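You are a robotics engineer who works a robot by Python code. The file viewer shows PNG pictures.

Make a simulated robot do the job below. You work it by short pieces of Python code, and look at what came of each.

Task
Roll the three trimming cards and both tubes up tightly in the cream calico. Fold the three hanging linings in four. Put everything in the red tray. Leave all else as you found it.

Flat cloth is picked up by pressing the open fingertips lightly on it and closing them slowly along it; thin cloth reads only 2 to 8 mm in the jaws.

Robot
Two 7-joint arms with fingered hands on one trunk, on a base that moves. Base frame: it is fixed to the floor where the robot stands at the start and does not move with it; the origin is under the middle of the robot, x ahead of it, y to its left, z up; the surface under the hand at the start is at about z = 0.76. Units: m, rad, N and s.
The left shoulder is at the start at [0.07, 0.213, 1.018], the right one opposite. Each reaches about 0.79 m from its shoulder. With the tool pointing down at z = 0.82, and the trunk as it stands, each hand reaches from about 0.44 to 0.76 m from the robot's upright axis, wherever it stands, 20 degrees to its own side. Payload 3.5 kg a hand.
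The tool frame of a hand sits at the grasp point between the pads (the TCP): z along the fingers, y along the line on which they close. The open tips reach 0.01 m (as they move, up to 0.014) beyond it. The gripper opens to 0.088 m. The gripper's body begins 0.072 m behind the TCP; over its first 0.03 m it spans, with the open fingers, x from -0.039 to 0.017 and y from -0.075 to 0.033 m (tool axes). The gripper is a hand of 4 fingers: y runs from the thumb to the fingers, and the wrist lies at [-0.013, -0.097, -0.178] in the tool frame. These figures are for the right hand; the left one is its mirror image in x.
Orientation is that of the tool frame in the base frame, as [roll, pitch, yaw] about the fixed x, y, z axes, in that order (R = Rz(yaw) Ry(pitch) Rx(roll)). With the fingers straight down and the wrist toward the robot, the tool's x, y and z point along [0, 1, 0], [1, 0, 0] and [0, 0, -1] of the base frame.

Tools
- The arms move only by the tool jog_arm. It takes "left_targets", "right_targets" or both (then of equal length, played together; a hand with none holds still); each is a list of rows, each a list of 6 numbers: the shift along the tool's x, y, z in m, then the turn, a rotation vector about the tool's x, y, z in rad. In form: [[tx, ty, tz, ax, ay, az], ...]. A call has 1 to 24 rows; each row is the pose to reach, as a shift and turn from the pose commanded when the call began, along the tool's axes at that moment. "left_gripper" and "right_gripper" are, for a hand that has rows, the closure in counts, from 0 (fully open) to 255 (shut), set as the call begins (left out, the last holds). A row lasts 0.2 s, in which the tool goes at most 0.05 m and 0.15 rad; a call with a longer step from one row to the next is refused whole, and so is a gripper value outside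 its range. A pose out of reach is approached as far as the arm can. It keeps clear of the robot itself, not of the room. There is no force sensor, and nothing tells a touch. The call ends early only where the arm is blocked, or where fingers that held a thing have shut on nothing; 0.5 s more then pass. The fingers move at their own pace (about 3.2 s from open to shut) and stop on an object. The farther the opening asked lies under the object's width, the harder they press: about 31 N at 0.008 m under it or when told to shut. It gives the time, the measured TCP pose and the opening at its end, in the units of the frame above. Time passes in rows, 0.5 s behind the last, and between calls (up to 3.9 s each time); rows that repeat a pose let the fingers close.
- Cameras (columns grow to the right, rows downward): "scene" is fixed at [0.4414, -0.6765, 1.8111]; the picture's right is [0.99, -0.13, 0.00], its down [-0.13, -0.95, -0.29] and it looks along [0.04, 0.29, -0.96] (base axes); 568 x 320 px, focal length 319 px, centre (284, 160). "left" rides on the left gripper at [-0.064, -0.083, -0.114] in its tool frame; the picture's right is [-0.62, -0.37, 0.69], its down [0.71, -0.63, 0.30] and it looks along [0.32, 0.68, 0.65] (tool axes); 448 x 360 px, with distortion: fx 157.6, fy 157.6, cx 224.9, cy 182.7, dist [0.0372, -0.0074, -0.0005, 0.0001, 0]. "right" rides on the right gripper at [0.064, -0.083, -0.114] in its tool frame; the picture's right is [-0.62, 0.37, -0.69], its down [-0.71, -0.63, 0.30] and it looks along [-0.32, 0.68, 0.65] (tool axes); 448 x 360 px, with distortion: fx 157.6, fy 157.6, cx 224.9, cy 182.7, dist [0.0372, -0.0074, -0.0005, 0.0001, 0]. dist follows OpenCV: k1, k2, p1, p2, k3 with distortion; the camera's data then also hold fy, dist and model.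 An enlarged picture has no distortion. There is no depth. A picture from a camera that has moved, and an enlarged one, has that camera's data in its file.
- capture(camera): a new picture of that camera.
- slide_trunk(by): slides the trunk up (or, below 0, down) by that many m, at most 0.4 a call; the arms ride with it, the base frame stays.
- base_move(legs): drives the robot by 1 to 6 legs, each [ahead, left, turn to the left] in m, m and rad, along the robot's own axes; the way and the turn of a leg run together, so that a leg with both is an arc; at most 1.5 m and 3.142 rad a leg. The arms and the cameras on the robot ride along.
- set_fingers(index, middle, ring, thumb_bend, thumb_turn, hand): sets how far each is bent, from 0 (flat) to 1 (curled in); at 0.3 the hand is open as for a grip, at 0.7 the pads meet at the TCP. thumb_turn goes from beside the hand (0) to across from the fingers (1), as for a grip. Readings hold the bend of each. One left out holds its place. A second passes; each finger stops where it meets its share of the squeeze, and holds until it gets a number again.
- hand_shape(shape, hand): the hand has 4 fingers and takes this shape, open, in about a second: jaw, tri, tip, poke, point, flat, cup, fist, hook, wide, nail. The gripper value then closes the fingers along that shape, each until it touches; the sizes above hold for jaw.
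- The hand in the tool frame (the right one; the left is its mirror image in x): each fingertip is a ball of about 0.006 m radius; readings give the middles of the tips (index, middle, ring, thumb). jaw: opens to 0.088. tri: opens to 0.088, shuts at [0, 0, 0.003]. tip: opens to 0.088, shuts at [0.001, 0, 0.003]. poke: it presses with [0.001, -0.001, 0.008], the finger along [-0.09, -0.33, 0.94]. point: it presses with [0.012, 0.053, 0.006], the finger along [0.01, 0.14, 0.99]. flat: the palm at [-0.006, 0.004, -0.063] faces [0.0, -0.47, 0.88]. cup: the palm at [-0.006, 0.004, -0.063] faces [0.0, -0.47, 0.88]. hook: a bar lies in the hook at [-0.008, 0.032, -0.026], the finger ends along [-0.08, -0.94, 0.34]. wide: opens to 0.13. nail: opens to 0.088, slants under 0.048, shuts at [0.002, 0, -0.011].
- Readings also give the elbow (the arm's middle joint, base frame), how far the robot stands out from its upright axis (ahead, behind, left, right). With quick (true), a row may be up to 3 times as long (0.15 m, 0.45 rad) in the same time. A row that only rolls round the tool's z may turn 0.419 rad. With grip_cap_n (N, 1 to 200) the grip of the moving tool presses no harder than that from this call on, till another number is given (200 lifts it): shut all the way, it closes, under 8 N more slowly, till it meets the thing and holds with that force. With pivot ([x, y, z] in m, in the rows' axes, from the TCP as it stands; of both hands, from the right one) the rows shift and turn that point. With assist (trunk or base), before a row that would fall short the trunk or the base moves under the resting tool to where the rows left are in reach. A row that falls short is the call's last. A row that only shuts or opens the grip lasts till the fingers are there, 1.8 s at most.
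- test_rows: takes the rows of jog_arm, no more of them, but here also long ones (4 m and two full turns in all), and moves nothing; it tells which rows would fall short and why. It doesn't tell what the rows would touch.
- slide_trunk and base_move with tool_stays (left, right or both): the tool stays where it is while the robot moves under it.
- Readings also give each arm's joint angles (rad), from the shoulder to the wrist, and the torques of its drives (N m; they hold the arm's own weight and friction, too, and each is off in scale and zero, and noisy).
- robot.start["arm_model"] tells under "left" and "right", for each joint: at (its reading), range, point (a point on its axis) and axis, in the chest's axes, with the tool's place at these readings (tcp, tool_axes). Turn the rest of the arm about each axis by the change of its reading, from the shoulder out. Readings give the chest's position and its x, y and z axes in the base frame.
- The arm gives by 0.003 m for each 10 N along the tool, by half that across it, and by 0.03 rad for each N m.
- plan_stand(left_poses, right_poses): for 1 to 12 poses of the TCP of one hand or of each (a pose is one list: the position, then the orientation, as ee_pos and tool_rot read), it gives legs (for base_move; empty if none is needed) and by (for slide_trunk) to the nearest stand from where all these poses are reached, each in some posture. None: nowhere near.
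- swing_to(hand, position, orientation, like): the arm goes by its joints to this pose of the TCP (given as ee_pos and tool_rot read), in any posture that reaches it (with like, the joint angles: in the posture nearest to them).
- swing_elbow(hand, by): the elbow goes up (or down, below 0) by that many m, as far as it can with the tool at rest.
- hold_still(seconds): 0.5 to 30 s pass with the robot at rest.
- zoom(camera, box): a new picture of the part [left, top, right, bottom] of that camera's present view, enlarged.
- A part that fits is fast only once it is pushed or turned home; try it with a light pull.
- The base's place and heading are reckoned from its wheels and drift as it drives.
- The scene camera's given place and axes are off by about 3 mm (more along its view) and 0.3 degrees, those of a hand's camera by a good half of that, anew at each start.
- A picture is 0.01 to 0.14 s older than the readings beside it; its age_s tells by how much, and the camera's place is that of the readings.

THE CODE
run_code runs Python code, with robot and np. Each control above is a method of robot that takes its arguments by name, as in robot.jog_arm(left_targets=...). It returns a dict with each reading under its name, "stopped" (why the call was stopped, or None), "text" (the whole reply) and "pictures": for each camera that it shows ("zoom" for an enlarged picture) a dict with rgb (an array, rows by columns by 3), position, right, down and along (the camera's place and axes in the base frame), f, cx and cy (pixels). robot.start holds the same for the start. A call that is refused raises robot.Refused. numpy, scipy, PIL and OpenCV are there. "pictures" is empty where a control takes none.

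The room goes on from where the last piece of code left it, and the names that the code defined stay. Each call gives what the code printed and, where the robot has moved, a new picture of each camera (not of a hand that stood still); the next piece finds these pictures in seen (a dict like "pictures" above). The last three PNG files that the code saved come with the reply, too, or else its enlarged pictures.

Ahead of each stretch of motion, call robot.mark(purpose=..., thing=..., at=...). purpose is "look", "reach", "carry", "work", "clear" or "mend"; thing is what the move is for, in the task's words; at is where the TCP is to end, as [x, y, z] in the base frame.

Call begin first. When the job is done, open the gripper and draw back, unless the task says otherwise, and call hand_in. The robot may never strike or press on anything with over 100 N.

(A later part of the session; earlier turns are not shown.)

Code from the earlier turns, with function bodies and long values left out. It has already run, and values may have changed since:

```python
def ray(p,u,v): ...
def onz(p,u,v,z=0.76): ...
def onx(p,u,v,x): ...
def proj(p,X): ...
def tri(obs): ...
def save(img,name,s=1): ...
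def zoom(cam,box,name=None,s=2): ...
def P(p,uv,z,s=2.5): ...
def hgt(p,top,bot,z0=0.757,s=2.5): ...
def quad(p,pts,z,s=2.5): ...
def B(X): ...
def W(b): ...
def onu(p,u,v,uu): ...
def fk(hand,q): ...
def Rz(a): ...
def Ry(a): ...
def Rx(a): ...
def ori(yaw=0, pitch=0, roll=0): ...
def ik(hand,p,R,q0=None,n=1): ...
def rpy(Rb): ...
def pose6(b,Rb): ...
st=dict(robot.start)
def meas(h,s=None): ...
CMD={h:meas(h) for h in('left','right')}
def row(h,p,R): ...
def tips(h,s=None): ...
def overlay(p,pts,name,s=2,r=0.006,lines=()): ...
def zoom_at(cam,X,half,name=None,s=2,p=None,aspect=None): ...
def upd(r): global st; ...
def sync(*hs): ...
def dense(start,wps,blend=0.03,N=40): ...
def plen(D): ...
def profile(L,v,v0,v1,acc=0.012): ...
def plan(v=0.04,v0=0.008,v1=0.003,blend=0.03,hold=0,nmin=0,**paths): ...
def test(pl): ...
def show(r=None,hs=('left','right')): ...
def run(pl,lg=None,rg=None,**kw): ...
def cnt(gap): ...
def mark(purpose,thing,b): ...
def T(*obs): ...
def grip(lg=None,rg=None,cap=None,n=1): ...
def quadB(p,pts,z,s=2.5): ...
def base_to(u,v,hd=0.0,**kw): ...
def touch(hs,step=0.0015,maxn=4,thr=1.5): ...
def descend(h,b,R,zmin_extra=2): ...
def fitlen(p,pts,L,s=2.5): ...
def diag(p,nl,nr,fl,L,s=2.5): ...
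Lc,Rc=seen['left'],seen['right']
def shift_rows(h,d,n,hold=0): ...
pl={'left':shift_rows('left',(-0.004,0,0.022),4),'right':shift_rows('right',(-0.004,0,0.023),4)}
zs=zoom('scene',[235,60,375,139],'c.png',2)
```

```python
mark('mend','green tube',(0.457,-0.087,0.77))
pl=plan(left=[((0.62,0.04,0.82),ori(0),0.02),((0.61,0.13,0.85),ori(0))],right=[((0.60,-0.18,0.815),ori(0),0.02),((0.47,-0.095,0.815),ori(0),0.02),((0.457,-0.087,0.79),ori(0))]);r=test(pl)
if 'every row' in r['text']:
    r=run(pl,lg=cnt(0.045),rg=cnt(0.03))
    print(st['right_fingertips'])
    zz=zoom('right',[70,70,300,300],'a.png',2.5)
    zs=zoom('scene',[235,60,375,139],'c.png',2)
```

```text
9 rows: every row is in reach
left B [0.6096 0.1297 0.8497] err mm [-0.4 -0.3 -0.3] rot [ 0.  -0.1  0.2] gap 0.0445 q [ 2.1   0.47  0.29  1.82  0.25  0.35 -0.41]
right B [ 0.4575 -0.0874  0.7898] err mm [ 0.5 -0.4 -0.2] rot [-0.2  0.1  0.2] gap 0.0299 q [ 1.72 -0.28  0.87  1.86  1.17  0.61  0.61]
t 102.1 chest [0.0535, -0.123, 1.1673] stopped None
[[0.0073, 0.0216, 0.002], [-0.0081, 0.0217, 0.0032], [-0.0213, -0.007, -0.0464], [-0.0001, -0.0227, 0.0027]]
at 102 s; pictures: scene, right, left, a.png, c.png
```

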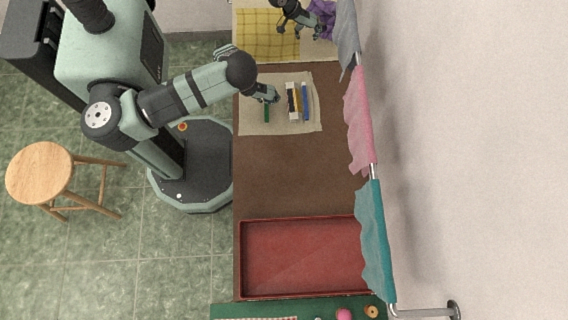

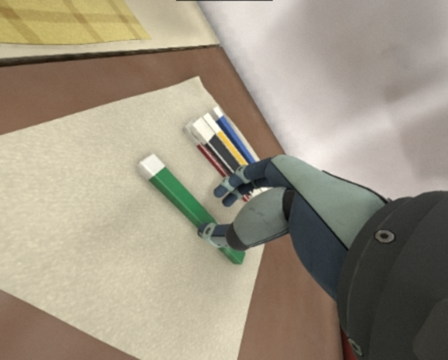

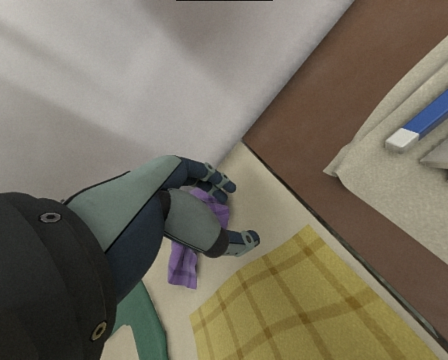

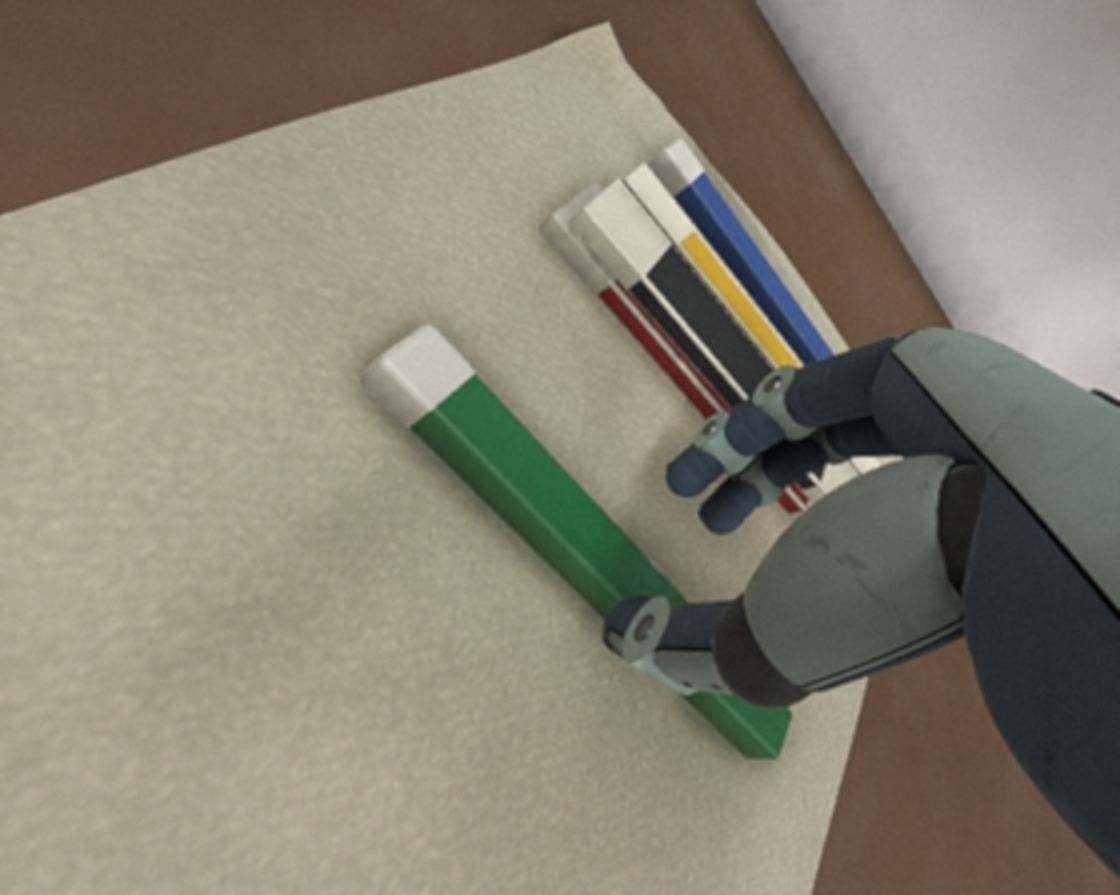

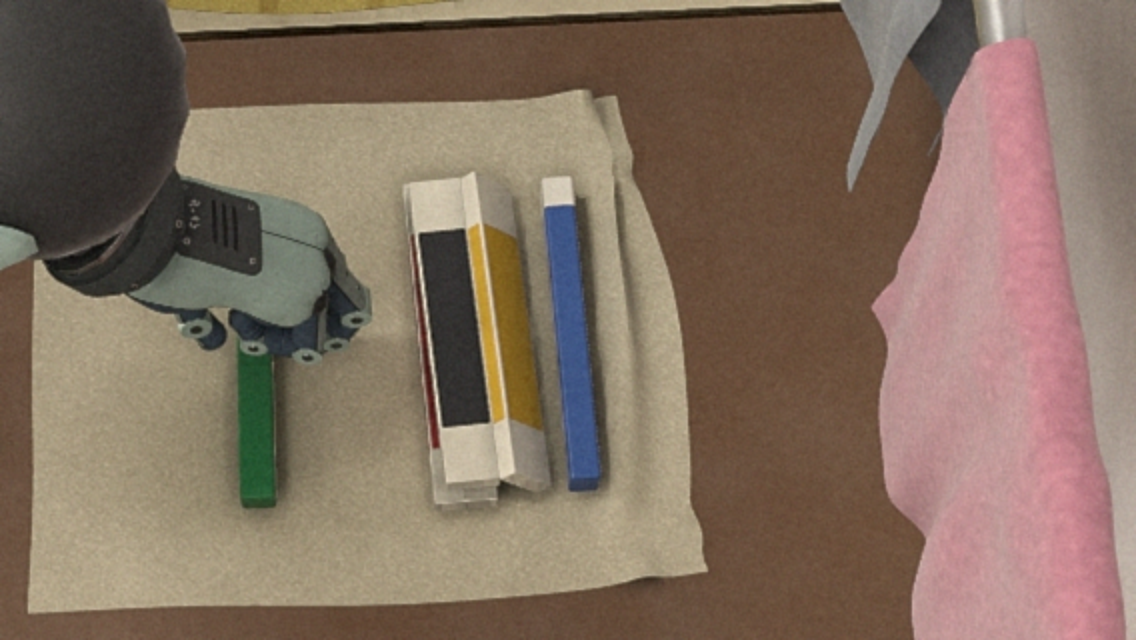

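```python
q=fitlen(zz,[(385,357),(430,322),(793,713),(777,757)],0.149);print(q)
print('red near edge',B(P(zz,(549,217),0.7675)),B(P(zz,(795,490),0.7675)),'S',quadB(zs,[(403,186),(462,182),(498,494),(435,496)],0.768,2))
c=q['c'];yw=q['yaw']
r=descend('right',(c[0],c[1],0.7705),ori(yw));print(st['right_joint torques'])
r=grip(rg=255,cap=10)
zz=zoom('right',[70,70,300,300],'a.png',2.5)
```

```text
{'c': array([ 0.4559, -0.0838,  0.772 ]), 'L': 0.1489, 'w': (0.0147, 0.0143), 'yaw': -1.9}
red near edge [ 0.5259 -0.0049  0.7675] [ 0.5329 -0.1306  0.7675] S {'c': array([ 0.5461, -0.0951,  0.768 ]), 'L': 0.1548, 'w': (0.027, 0.0276), 'yaw': 2.6}
right B [ 0.4562 -0.084   0.7703] err mm [ 0.3 -0.2 -0.2] rot [ 0.1  0.2 -0. ] gap 0.0299 q [ 1.61 -0.26  0.89  1.78  1.23  0.66  0.6 ]
t 103.3 chest [0.0536, -0.1226, 1.1663] stopped None
[12.78, 0.72, 4.01, -0.12, 0.42, 0.23, 0.03]
right B [ 0.4563 -0.0843  0.7704] err mm [ 0.4 -0.5 -0.1] rot [ 0.2  0.2 -0. ] gap 0.0107 q [ 1.61 -0.26  0.89  1.78  1.23  0.66  0.6 ]
t 105.0 chest [0.0535, -0.1229, 1.1664] stopped None
  tips [[0.0063, 0.0121, 0.0032], [-0.0074, 0.0116, 0.0033], [-0.021, -0.0061, -0.0499], [0.0001, -0.0117, 0.0033]] [0.65, 0.65, 0.98, 0.65, 1.0]
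at 105 s; pictures: scene, right, a.png
```

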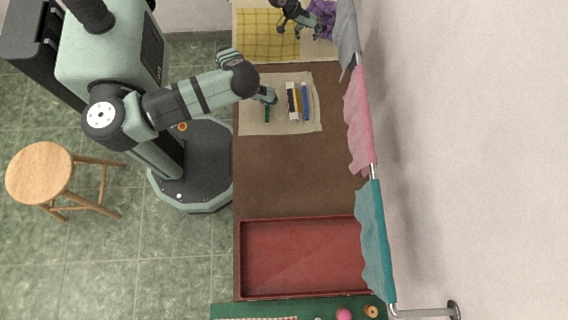

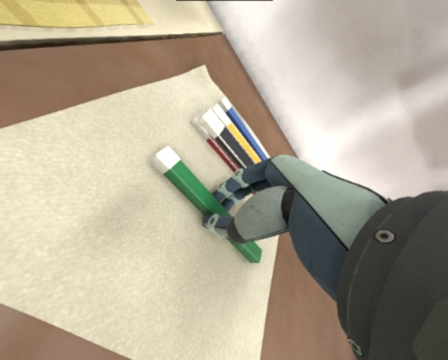

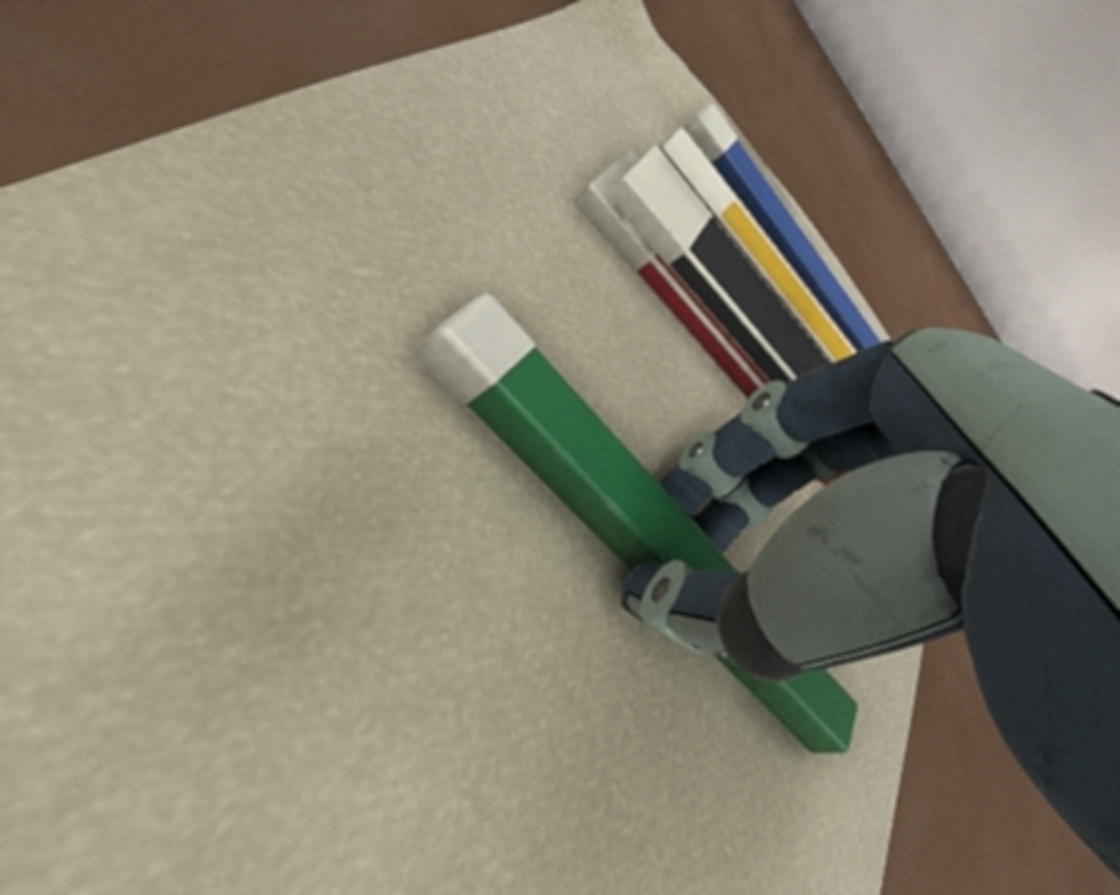

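```python
q=fitlen(zz,[(443,329),(489,292),(858,706),(848,750)],0.149);print(q)
off=q['c']-B(CMD['right'][0]);dy=q['yaw']-yw;print(off,dy)
hy=2.8-dy*0.7
b=B(CMD['right'][0])
pl=plan(v=0.02,right=[((b[0],b[1],0.79),ori(yw),0.012),((0.515-off[0],-0.085,0.791),ori(hy,10),0.006),((0.5185-off[0],-0.085,0.7838),ori(hy,12))]);r=test(pl)
if 'every row' in r['text']:
    r=run(pl)
    zz=zoom('right',[70,70,300,300],'a.png',2.5)
    zs=zoom('scene',[235,60,375,139],'c.png',2)
```

```text
{'c': array([ 0.4585, -0.0851,  0.772 ]), 'L': 0.149, 'w': (0.0154, 0.0131), 'yaw': -3.3}
[ 0.0026 -0.0013  0.0015] -1.4
6 rows: every row is in reach
right B [ 0.516  -0.0851  0.7837] err mm [ 0.  -0.1 -0.1] rot [-0.2 -0.1 -0. ] gap 0.0109 q [ 1.61 -0.22  0.84  1.72  1.15  0.88  0.42]
t 106.7 chest [0.0535, -0.1227, 1.1661] stopped None
at 107 s; pictures: scene, right, a.png, c.png
```

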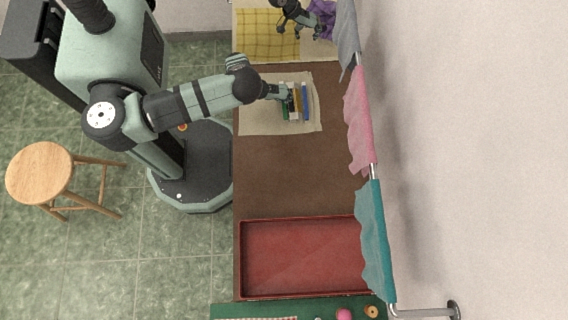

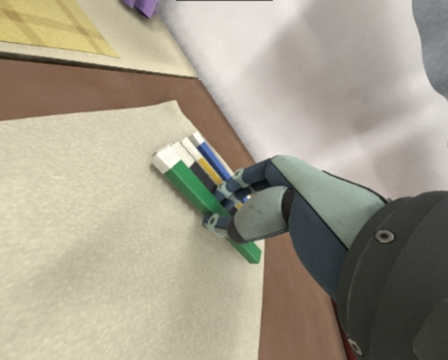

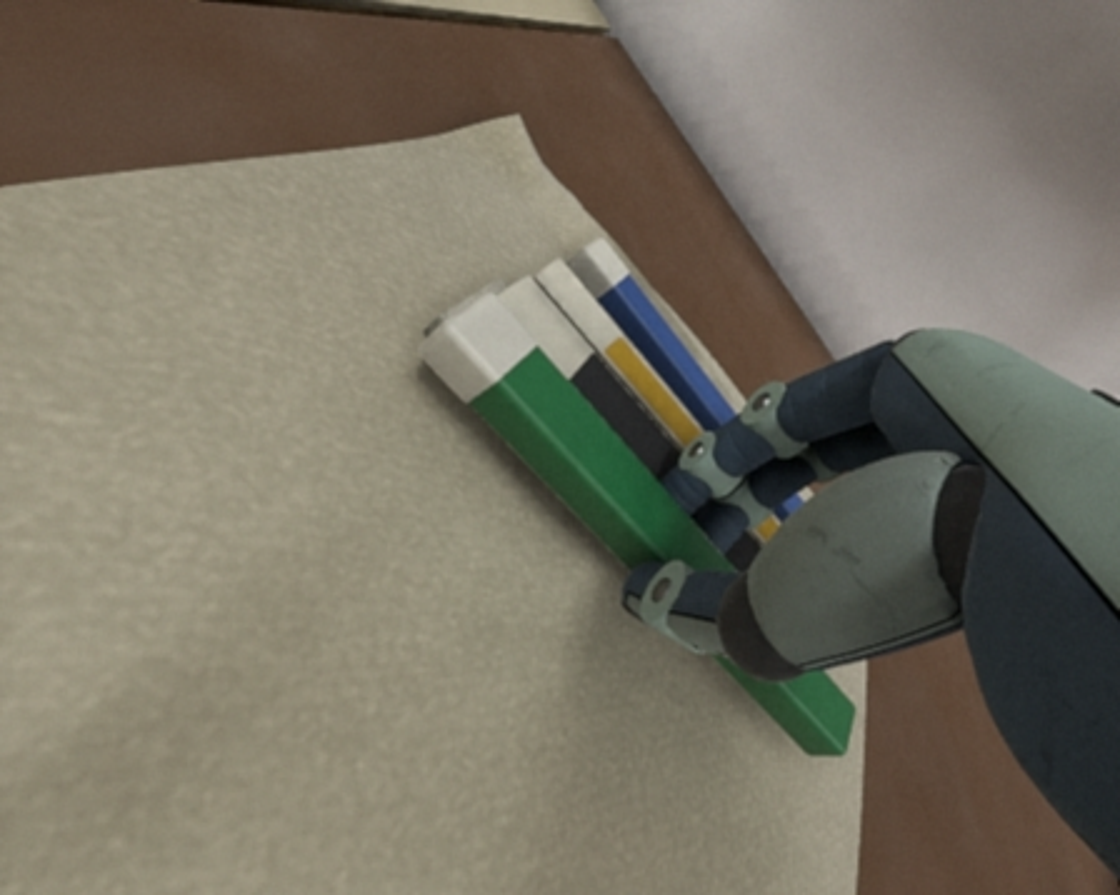

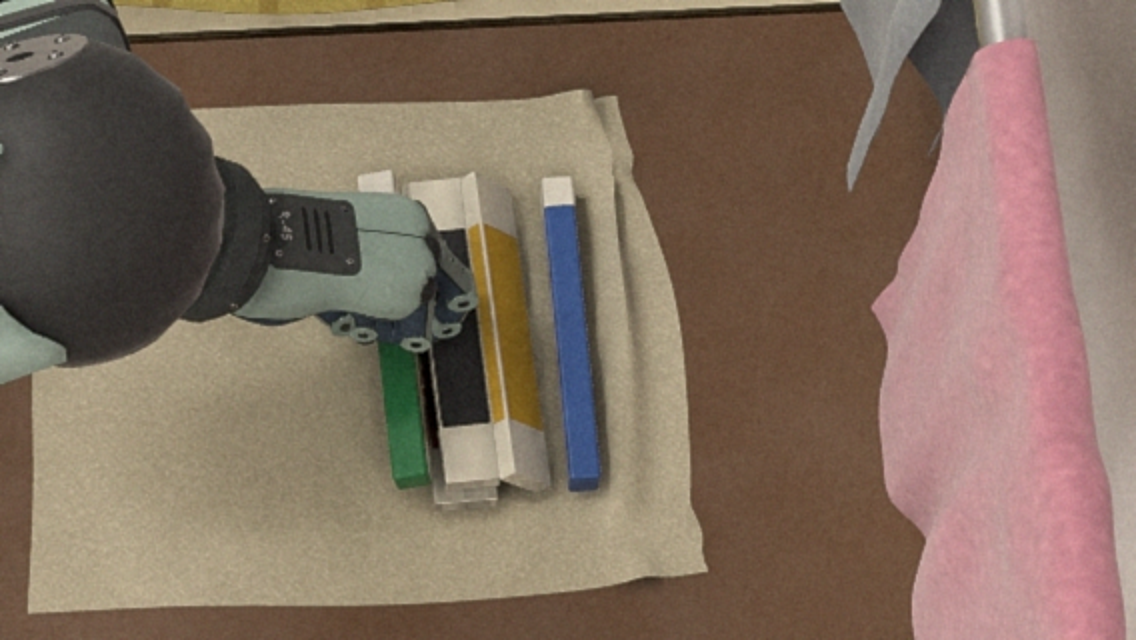

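```python
r=grip(rg=cnt(0.021))
mark('mend','blue tube',(0.596,-0.087,0.77))
b=B(CMD['right'][0])
pl=plan(v=0.03,right=[((b[0]+0.003,b[1],0.808),ori(hy,8),0.012),((0.592,-0.087,0.81),ori(1.5),0.008),((0.5965,-0.087,0.797),ori(1.5))]);r=test(pl)
if 'every row' in r['text']:
    r=run(pl);print(st['right_fingertips'])
    zz=zoom('right',[70,70,300,300],'a.png',2.5)
    zs=zoom('scene',[235,60,375,139],'c.png',2)
```

```text
right B [ 0.5162 -0.0856  0.7837] err mm [ 0.3 -0.6 -0.1] rot [-0.1 -0.1 -0. ] gap 0.0202 q [ 1.61 -0.22  0.84  1.72  1.15  0.88  0.42]
t 108.2 chest [0.0536, -0.123, 1.1661] stopped None
  tips [[0.0073, 0.0165, 0.0047], [-0.0069, 0.0174, 0.0038], [-0.0213, -0.006, -0.0507], [-0.0003, -0.017, 0.0029]] [0.6, 0.6, 0.99, 0.61, 1.0]
6 rows: every row is in reach
right B [ 0.5968 -0.0869  0.7972] err mm [0.3 0.1 0.2] rot [ 0.  -0.2  0.2] gap 0.0213 q [ 1.68 -0.12  0.86  1.4   0.85  0.43 -0.04]
t 109.9 chest [0.054, -0.1231, 1.1661] stopped None
[[0.0073, 0.0165, 0.0047], [-0.0074, 0.0171, 0.0027], [-0.0213, -0.0063, -0.0471], [-0.0003, -0.017, 0.0029]]
at 110 s; pictures: scene, right, a.png, c.png
```

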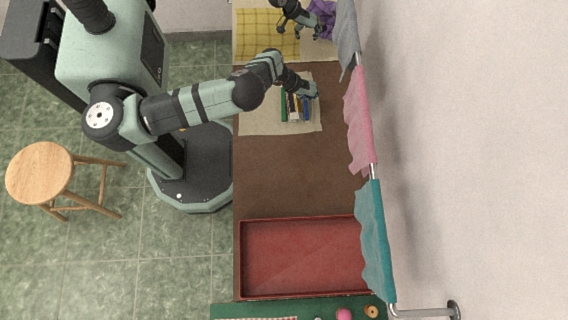

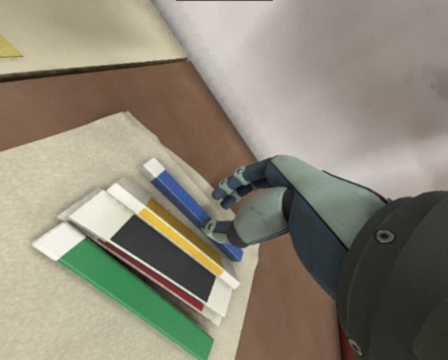

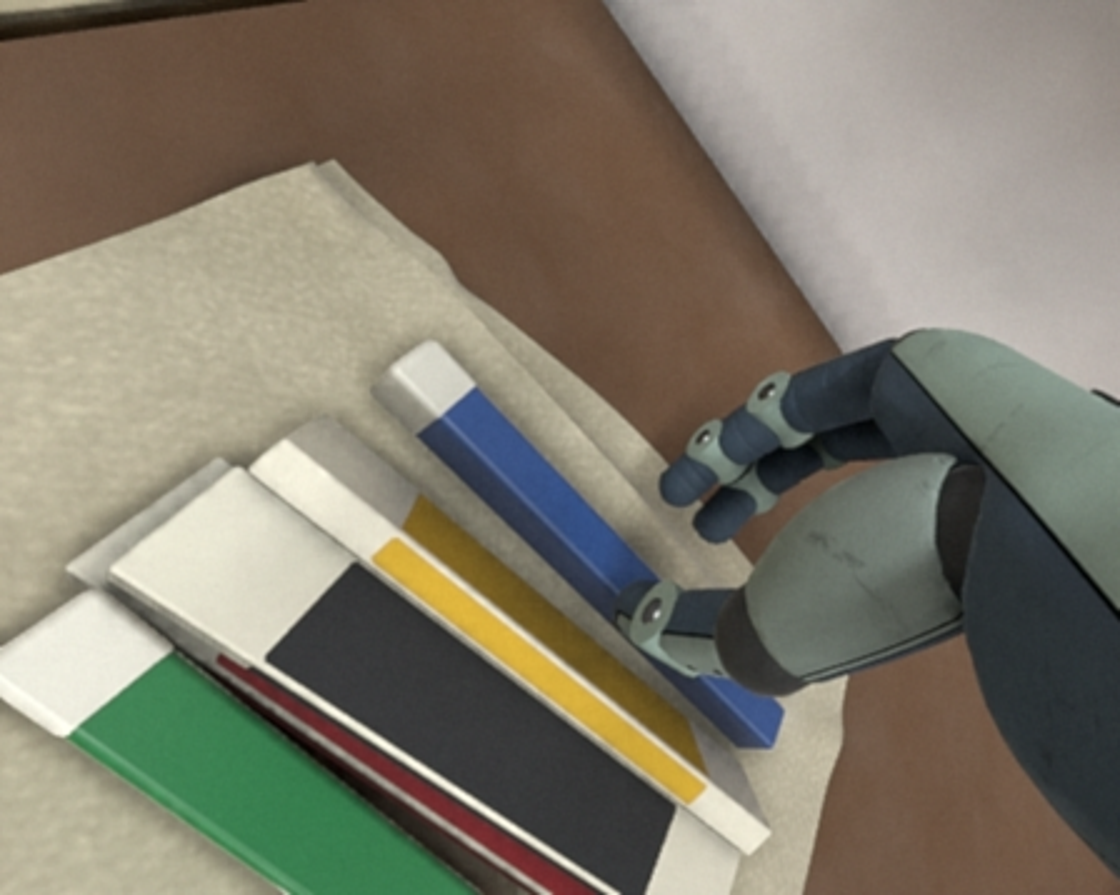

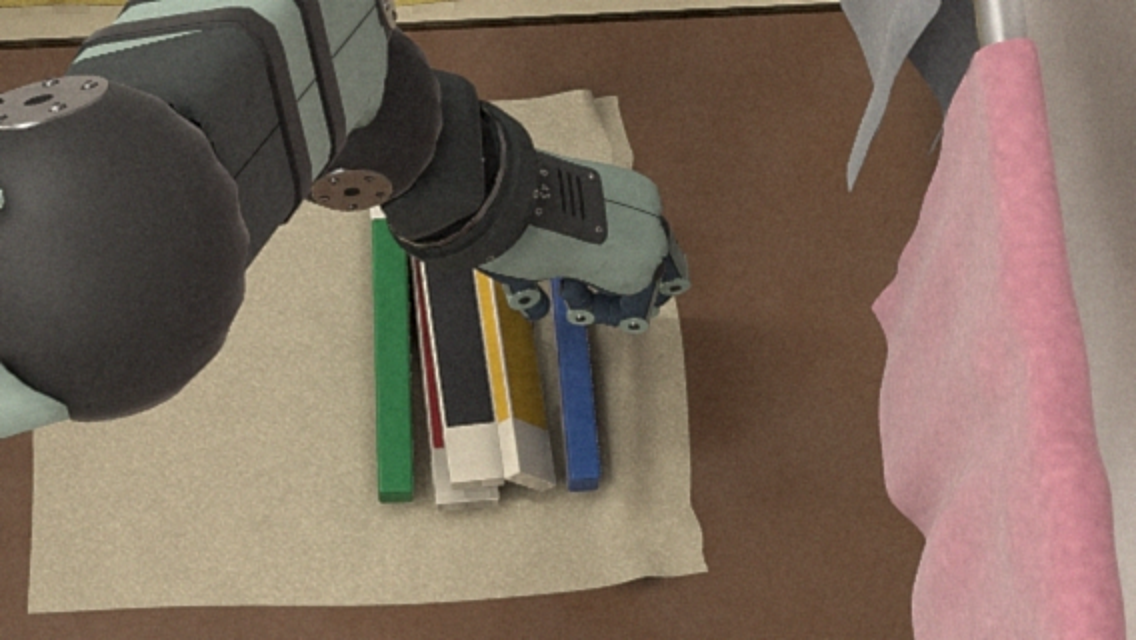

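```python
q=fitlen(zz,[(393,368),(434,338),(784,707),(772,746)],0.149);print(q)
print('yellow low',B(P(zz,(415,495),0.764)),B(P(zz,(690,722),0.764)),'yellow top',B(P(zz,(289,440),0.783)),B(P(zz,(771,833),0.783)))
print('black near',B(P(zz,(112,570),0.776)),B(P(zz,(600,888),0.776)),'far',B(P(zz,(236,466),0.776)),B(P(zz,(676,806),0.776)))
c=q['c'];yw=q['yaw']
r=descend('right',(c[0]+0.0005,c[1],0.7705),ori(yw));print(st['right_joint torques'])
r=grip(rg=255,cap=10)
b=B(CMD['right'][0])
r=run(plan(v=0.01,v0=0.004,right=[((b[0]+0.001,b[1],0.80),ori(yw))]))
zz=zoom('right',[70,70,300,300],'a.png',2.5)
zs=zoom('scene',[235,60,375,139],'c.png',2)
```

```text
{'c': array([ 0.5989, -0.0858,  0.7725]), 'L': 0.149, 'w': (0.0136, 0.0127), 'yaw': 0.1}
yellow low [ 0.5777 -0.036   0.764 ] [ 0.5843 -0.1353  0.764 ] yellow top [ 0.5605 -0.012   0.783 ] [ 0.5682 -0.1598  0.783 ]
black near [ 0.5303 -0.0117  0.776 ] [ 0.5366 -0.1222  0.776 ] far [ 0.5535 -0.0097  0.776 ] [ 0.5599 -0.1328  0.776 ]
right B [ 0.6    -0.0863  0.7704] err mm [ 0.6 -0.4 -0.1] rot [-0.1  0.   0.3] gap 0.0214 q [ 1.61 -0.16  0.83  1.31  0.82  0.44 -0.05]
t 111.0 chest [0.0539, -0.1231, 1.1661] stopped None
[15.08, 0.25, 3.48, -1.78, -0.19, 0.38, 0.02]
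right B [ 0.5999 -0.0863  0.7703] err mm [ 0.5 -0.4 -0.2] rot [-0.1 -0.1  0.3] gap 0.0083 q [ 1.61 -0.16  0.83  1.31  0.82  0.44 -0.05]
t 112.5 chest [0.054, -0.1231, 1.1661] stopped None
  tips [[0.0072, 0.0102, 0.004], [-0.0064, 0.0114, 0.003], [-0.0211, -0.006, -0.0506], [0.0003, -0.0115, 0.0026]] [0.65, 0.66, 0.98, 0.65, 1.0]
right B [ 0.6012 -0.0863  0.8004] err mm [ 0.8 -0.4  0.4] rot [ 0.  -0.1  0.3] gap 0.0082 q [ 1.69 -0.14  0.87  1.38  0.86  0.41 -0.02]
t 113.7 chest [0.0539, -0.1231, 1.1661] stopped None
at 114 s; pictures: scene, right, a.png, c.png
```

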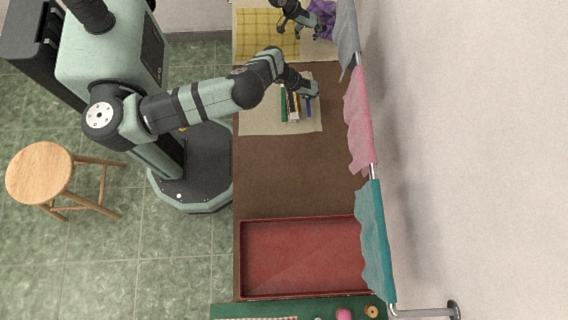

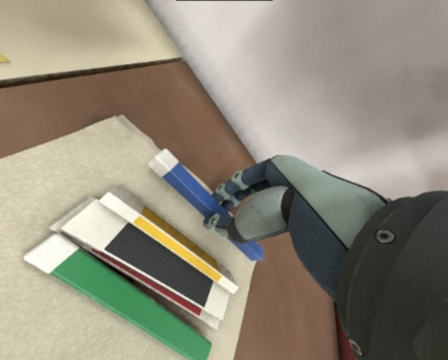

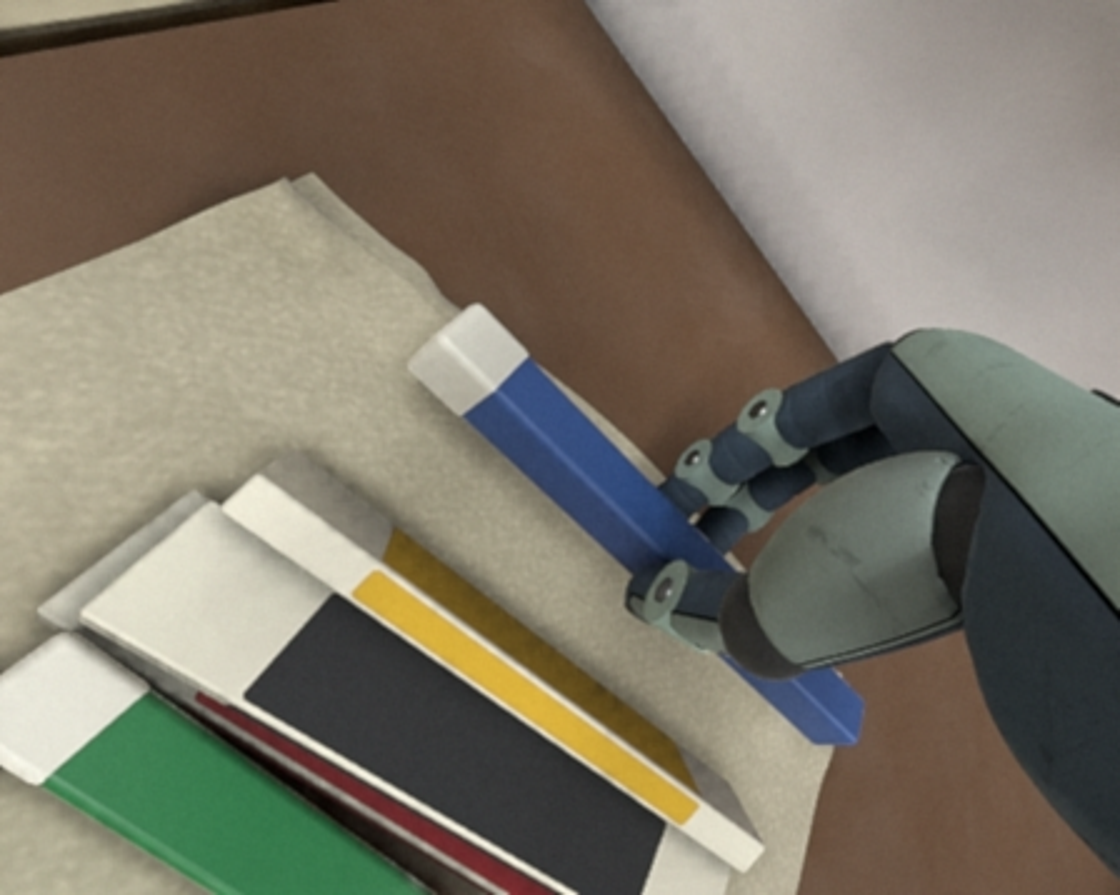

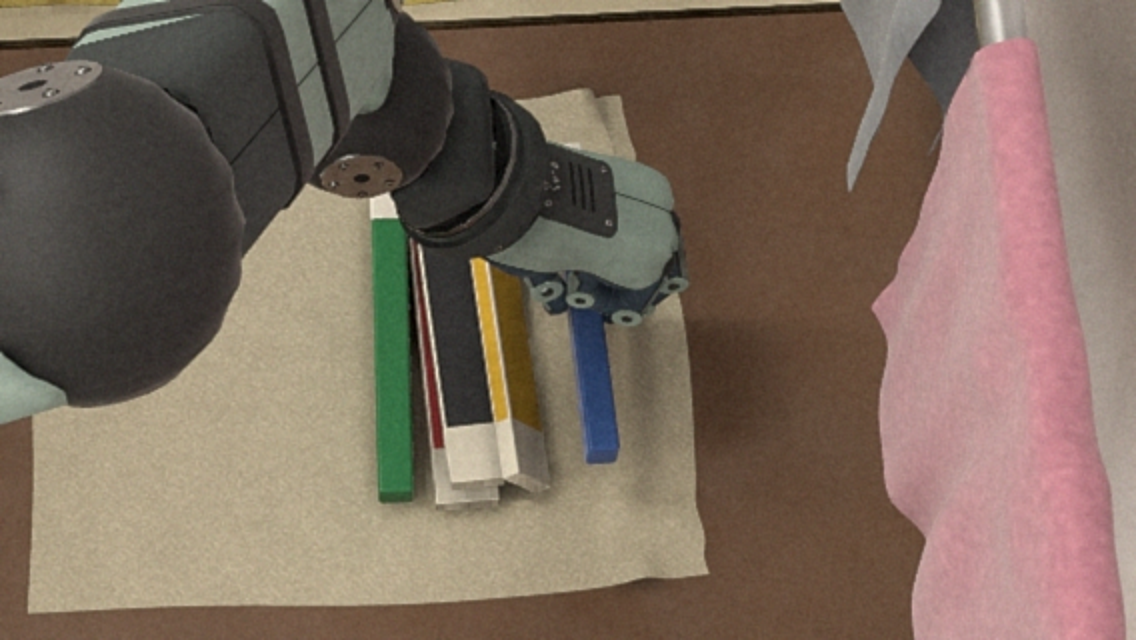

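```python
q=fitlen(zz,[(440,334),(480,303),(864,703),(856,743)],0.149);print(q)
off=q['c']-B(CMD['right'][0]);dy=q['yaw']-yw;print(off,dy)
hy=3.0-dy
pl=plan(v=0.02,v1=0.0015,right=[((0.548-off[0],-0.085-off[1],0.803),ori(hy),0.008),((0.5428-off[0],-0.085-off[1],0.7875),ori(hy))]);r=test(pl)
if 'every row' in r['text']:
    r=run(pl);print(st['right_joint torques'])
    r=grip(rg=cnt(0.020))
    b=B(CMD['right'][0])
    mark('reach','cream calico',(0.63,-0.181,0.768))
    r=run(plan(v=0.03,right=[((b[0],b[1],0.815),ori(hy),0.012),((0.61,-0.18,0.815),ori(0))]))
    zz=zoom('right',[0,70,300,360],'a.png',2.5)
    zs=zoom('scene',[235,60,375,139],'c.png',2)
```

```text
{'c': array([ 0.6024, -0.0876,  0.8035]), 'L': 0.1492, 'w': (0.0127, 0.0119), 'yaw': 1.3}
[ 0.002  -0.0018  0.0035] 1.2
5 rows: every row is in reach
right B [ 0.5404 -0.0833  0.7883] err mm [-0.4 -0.1  0.8] rot [ 0.  -0.1 -0.1] gap 0.0082 q [ 1.66 -0.13  0.9   1.59  0.97  0.56  0.14]
t 115.2 chest [0.0533, -0.1231, 1.168] stopped None
[13.32, 1.03, 3.59, -1.67, -0.01, 0.18, -0.03]
right B [ 0.541  -0.0837  0.7872] err mm [ 0.3 -0.5 -0.3] rot [ 0.  -0.  -0.1] gap 0.019 q [ 1.66 -0.13  0.9   1.59  0.96  0.56  0.14]
t 116.7 chest [0.054, -0.123, 1.1681] stopped None
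  tips [[0.0072, 0.0151, 0.004], [-0.0077, 0.0155, 0.0028], [-0.0209, -0.0035, -0.0546], [-0.0006, -0.0178, 0.003]] [0.61, 0.61, 1.0, 0.61, 1.0]
right B [ 0.6106 -0.1812  0.8153] err mm [ 0.6 -1.2  0.3] rot [-0.2  0.1  0.3] gap 0.0189 q [ 1.78  0.14  0.79  1.61  0.74  0.46 -0.13]
t 118.8 chest [0.0541, -0.1235, 1.1681] stopped None
at 119 s; pictures: scene, right, a.png, c.png
```

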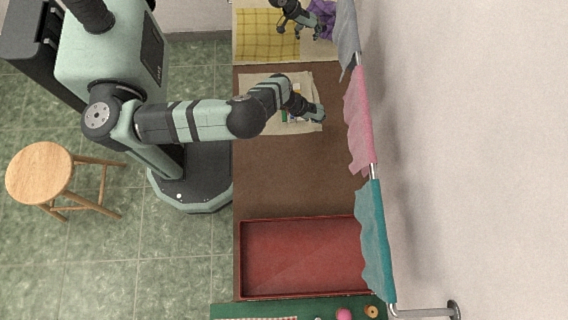

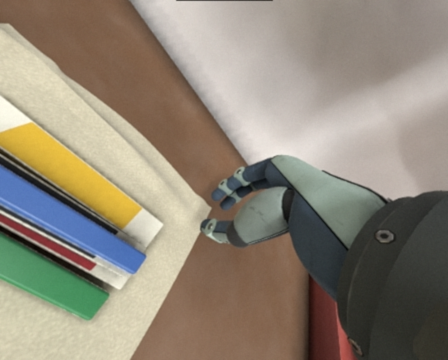

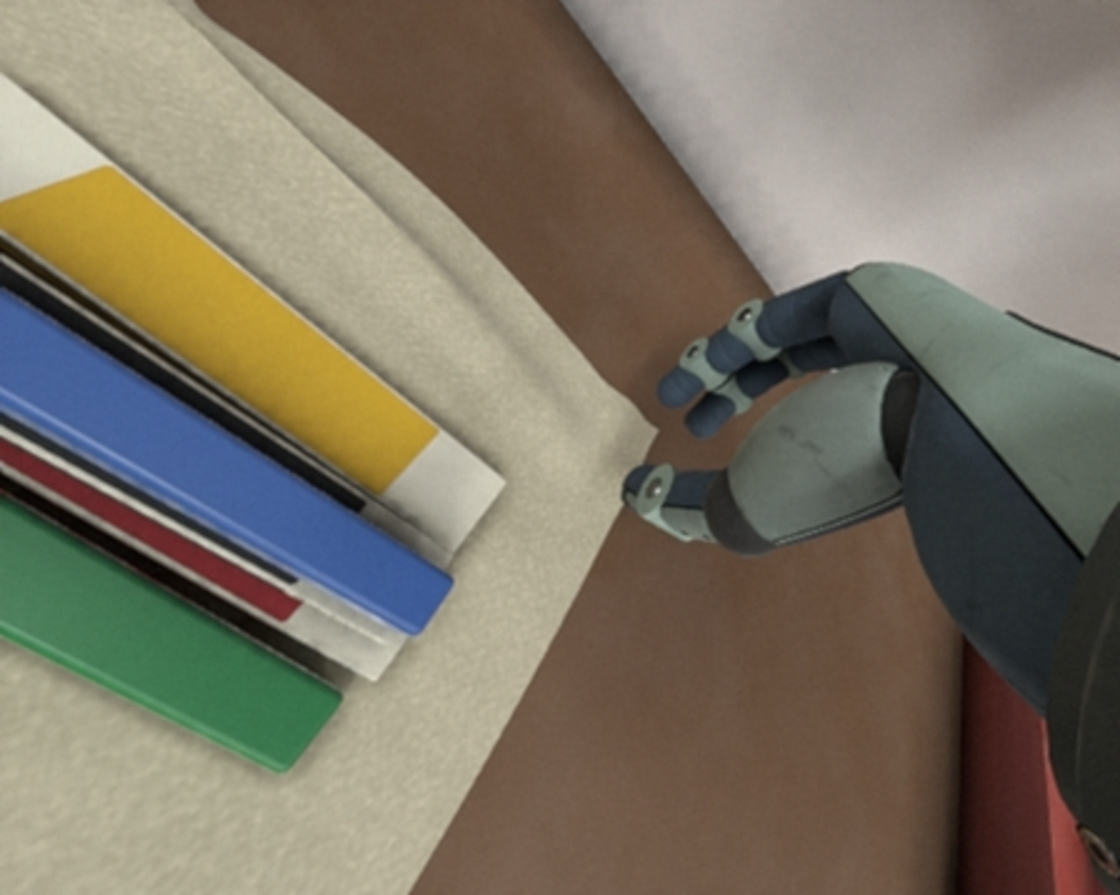

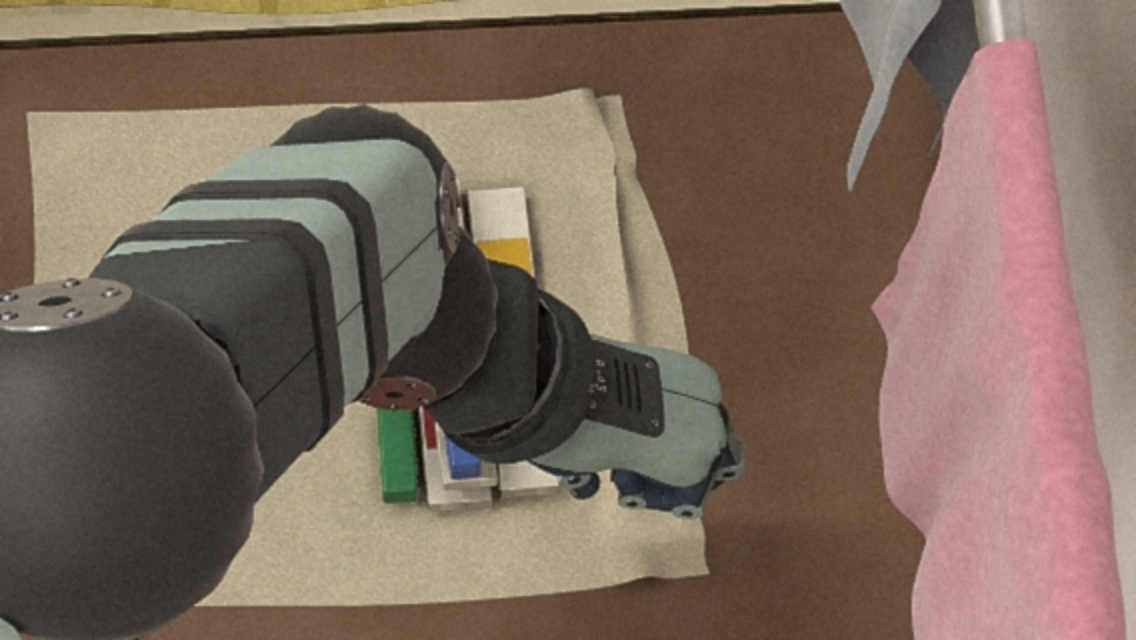

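```python
mark('reach','cream calico',(0.628,0.013,0.768))
r=upd(robot.hand_shape(shape='jaw',hand='right'));r=upd(robot.hand_shape(shape='jaw',hand='left'))
pl=plan(v=0.025,left=[((0.62,0.04,0.815),ori(0,1),0.02),((0.627,0.013,0.79),ori(0,1))],right=[((0.629,-0.181,0.79),ori(0,1))],hold=2);r=test(pl)
if 'every row' in r['text']:
    r=run(pl,lg=cnt(0.027),rg=cnt(0.027))
    print(st['left_fingertips'],st['right_fingertips'])
    zl=zoom('left',[168,130,348,300],None);overlay(zl,tips('left'),'a.png',2.5)
    zr=zoom('right',[100,130,280,300],None);overlay(zr,tips('right'),'b.png',2.5)
```

```text
10 rows: every row is in reach
left B [0.6265 0.0119 0.7892] err mm [-0.5 -1.1 -0.8] rot [-0.3 -0.  -0. ] gap 0.0262 q [ 1.83  0.17  0.48  1.61  0.42  0.44 -0.16]
right B [ 0.6292 -0.1815  0.7901] err mm [ 0.2 -0.5  0.1] rot [0.1 0.3 0.2] gap 0.0257 q [ 1.7   0.12  0.77  1.48  0.67  0.46 -0.2 ]
t 122.7 chest [0.0543, -0.124, 1.1671] stopped None
[[-0.0047, 0.019, 0.0039], [0.0086, 0.019, 0.0038], [0.0232, 0.0196, -0.0004], [-0.0002, -0.0199, 0.0025]] [[0.0048, 0.0189, 0.0043], [-0.009, 0.0189, 0.0026], [-0.0237, 0.02, 0.0001], [0.0, -0.0195, 0.0034]]
at 123 s; pictures: scene, right, left, a.png, b.png
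```

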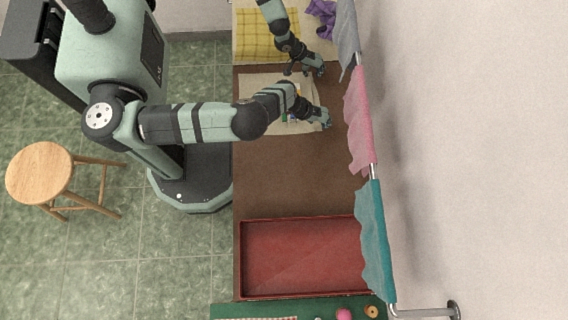

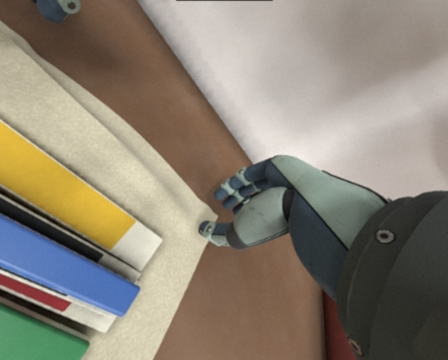

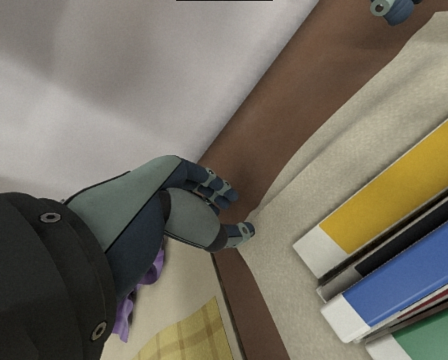

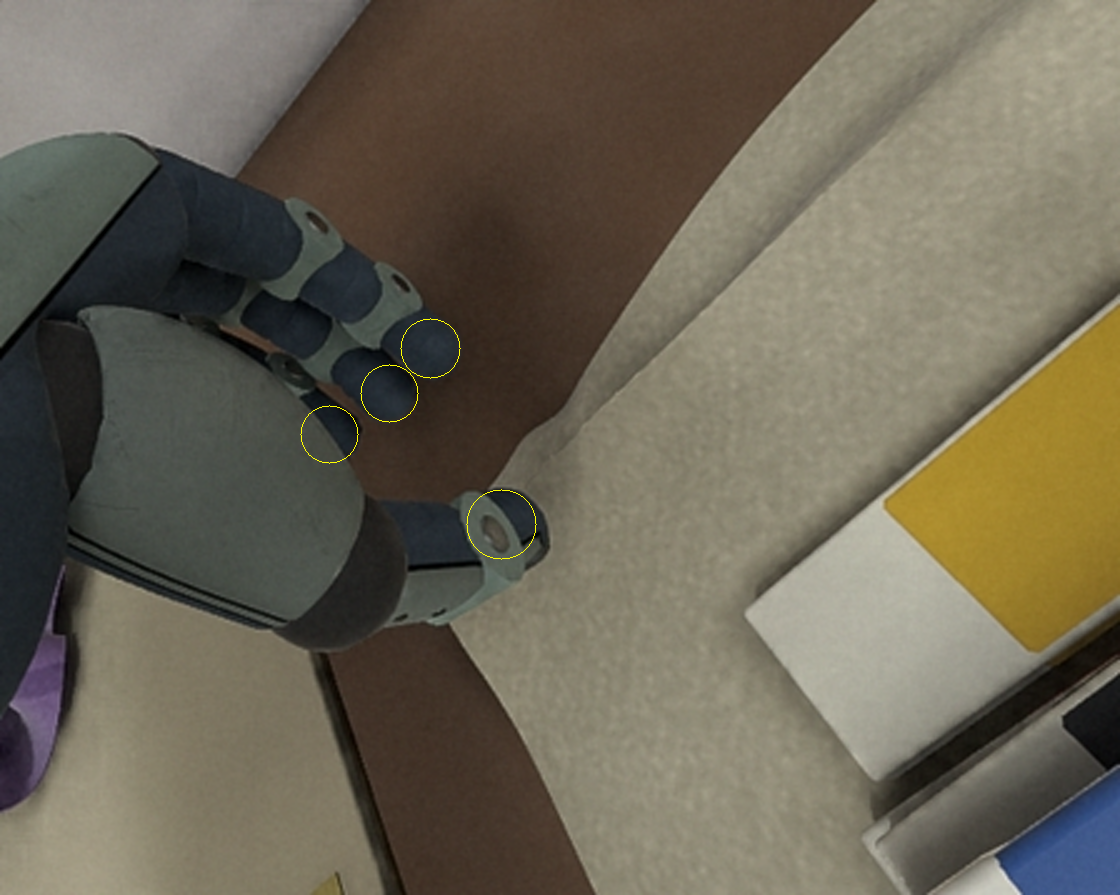

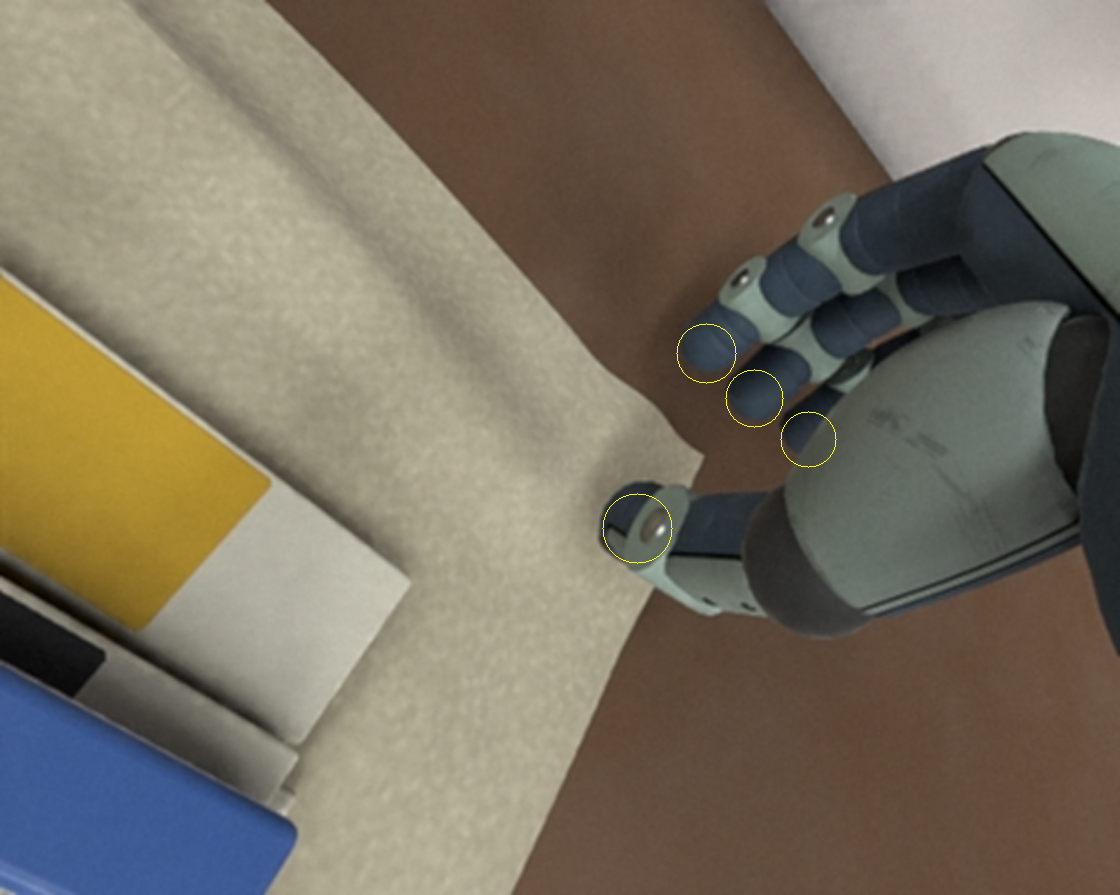

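```python
print('L edge',[B(P(zl,q,0.7595)) for q in [(490,485),(525,437),(565,408),(690,215),(878,0)]])
print('L ridge',[B(P(zl,q,0.770)) for q in [(560,450),(620,390),(750,265)]])
print('R edge',[B(P(zr,q,0.758)) for q in [(704,456),(645,398),(600,362),(450,195)]])
print('yellow far',B(P(zl,(745,612),0.767)),B(P(zr,(410,580),0.766)),'near',B(P(zl,(876,780),0.767)),B(P(zr,(298,742),0.766)))
```

```text
L edge [array([0.6301, 0.024 , 0.7595]), array([0.6326, 0.0113, 0.7595]), array([0.631 , 0.0004, 0.7595]), array([ 0.6428, -0.0438,  0.7595]), array([ 0.647 , -0.0933,  0.7595])]
L ridge [array([0.6187, 0.0021, 0.77  ]), array([ 0.6192, -0.014 ,  0.77  ]), array([ 0.6195, -0.0451,  0.77  ])]
R edge [array([ 0.651 , -0.2039,  0.758 ]), array([ 0.6506, -0.1832,  0.758 ]), array([ 0.6487, -0.1695,  0.758 ]), array([ 0.6511, -0.1227,  0.758 ])]
yellow far [ 0.579  -0.0076  0.767 ] [ 0.5876 -0.1612  0.766 ] near [ 0.5539 -0.0087  0.767 ] [ 0.5624 -0.1619  0.766 ]
at 123 s; pictures: none, as the robot has not moved
```

```python
pl=plan(v1=0.0015,left=[((0.6315,0.013,0.776),ori(0,1),0.004),((0.6315,0.013,0.7652),ori(0,1))],right=[((0.632,-0.181,0.776),ori(0,1),0.004),((0.632,-0.181,0.7645),ori(0,1))])
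print(st['left_joint torques'],st['right_joint torques'])
r=run(pl);print(st['left_joint torques'],st['right_joint torques'])
print(st['left_fingertips'],st['right_fingertips'])
zl=zoom('left',[168,130,348,300],'a.png',2.5)
zr=zoom('right',[100,130,280,300],'b.png',2.5)
```

```text
[14.28, 0.19, 2.68, -3.01, -0.21, 0.48, 0.07] [16.53, 0.08, 4.07, -1.86, -0.22, 0.35, 0.02]
left B [0.6313 0.0118 0.7671] err mm [-0.2 -1.2  1.9] rot [-0.3 -0.1 -0. ] gap 0.0265 q [ 1.76  0.15  0.47  1.53  0.38  0.44 -0.18]
right B [ 0.6328 -0.1814  0.7673] err mm [ 0.8 -0.4  2.8] rot [ 0.  -0.1  0.2] gap 0.0262 q [ 1.64  0.09  0.74  1.41  0.62  0.46 -0.23]
t 123.8 chest [0.0527, -0.124, 1.1674] stopped None
[12.47, -0.07, 1.95, -2.75, -0.21, 0.08, -0.09] [14.2, 0.47, 2.59, -1.31, 0.0, -0.07, -0.04]
[[-0.0047, 0.019, 0.0039], [0.0086, 0.019, 0.0038], [0.0232, 0.0196, -0.0004], [-0.0002, -0.0199, 0.0025]] [[0.0048, 0.0189, 0.0043], [-0.009, 0.0189, 0.0026], [-0.0237, 0.02, 0.0001], [0.0002, -0.0191, 0.0019]]
at 124 s; pictures: scene, right, left, a.png, b.png
```

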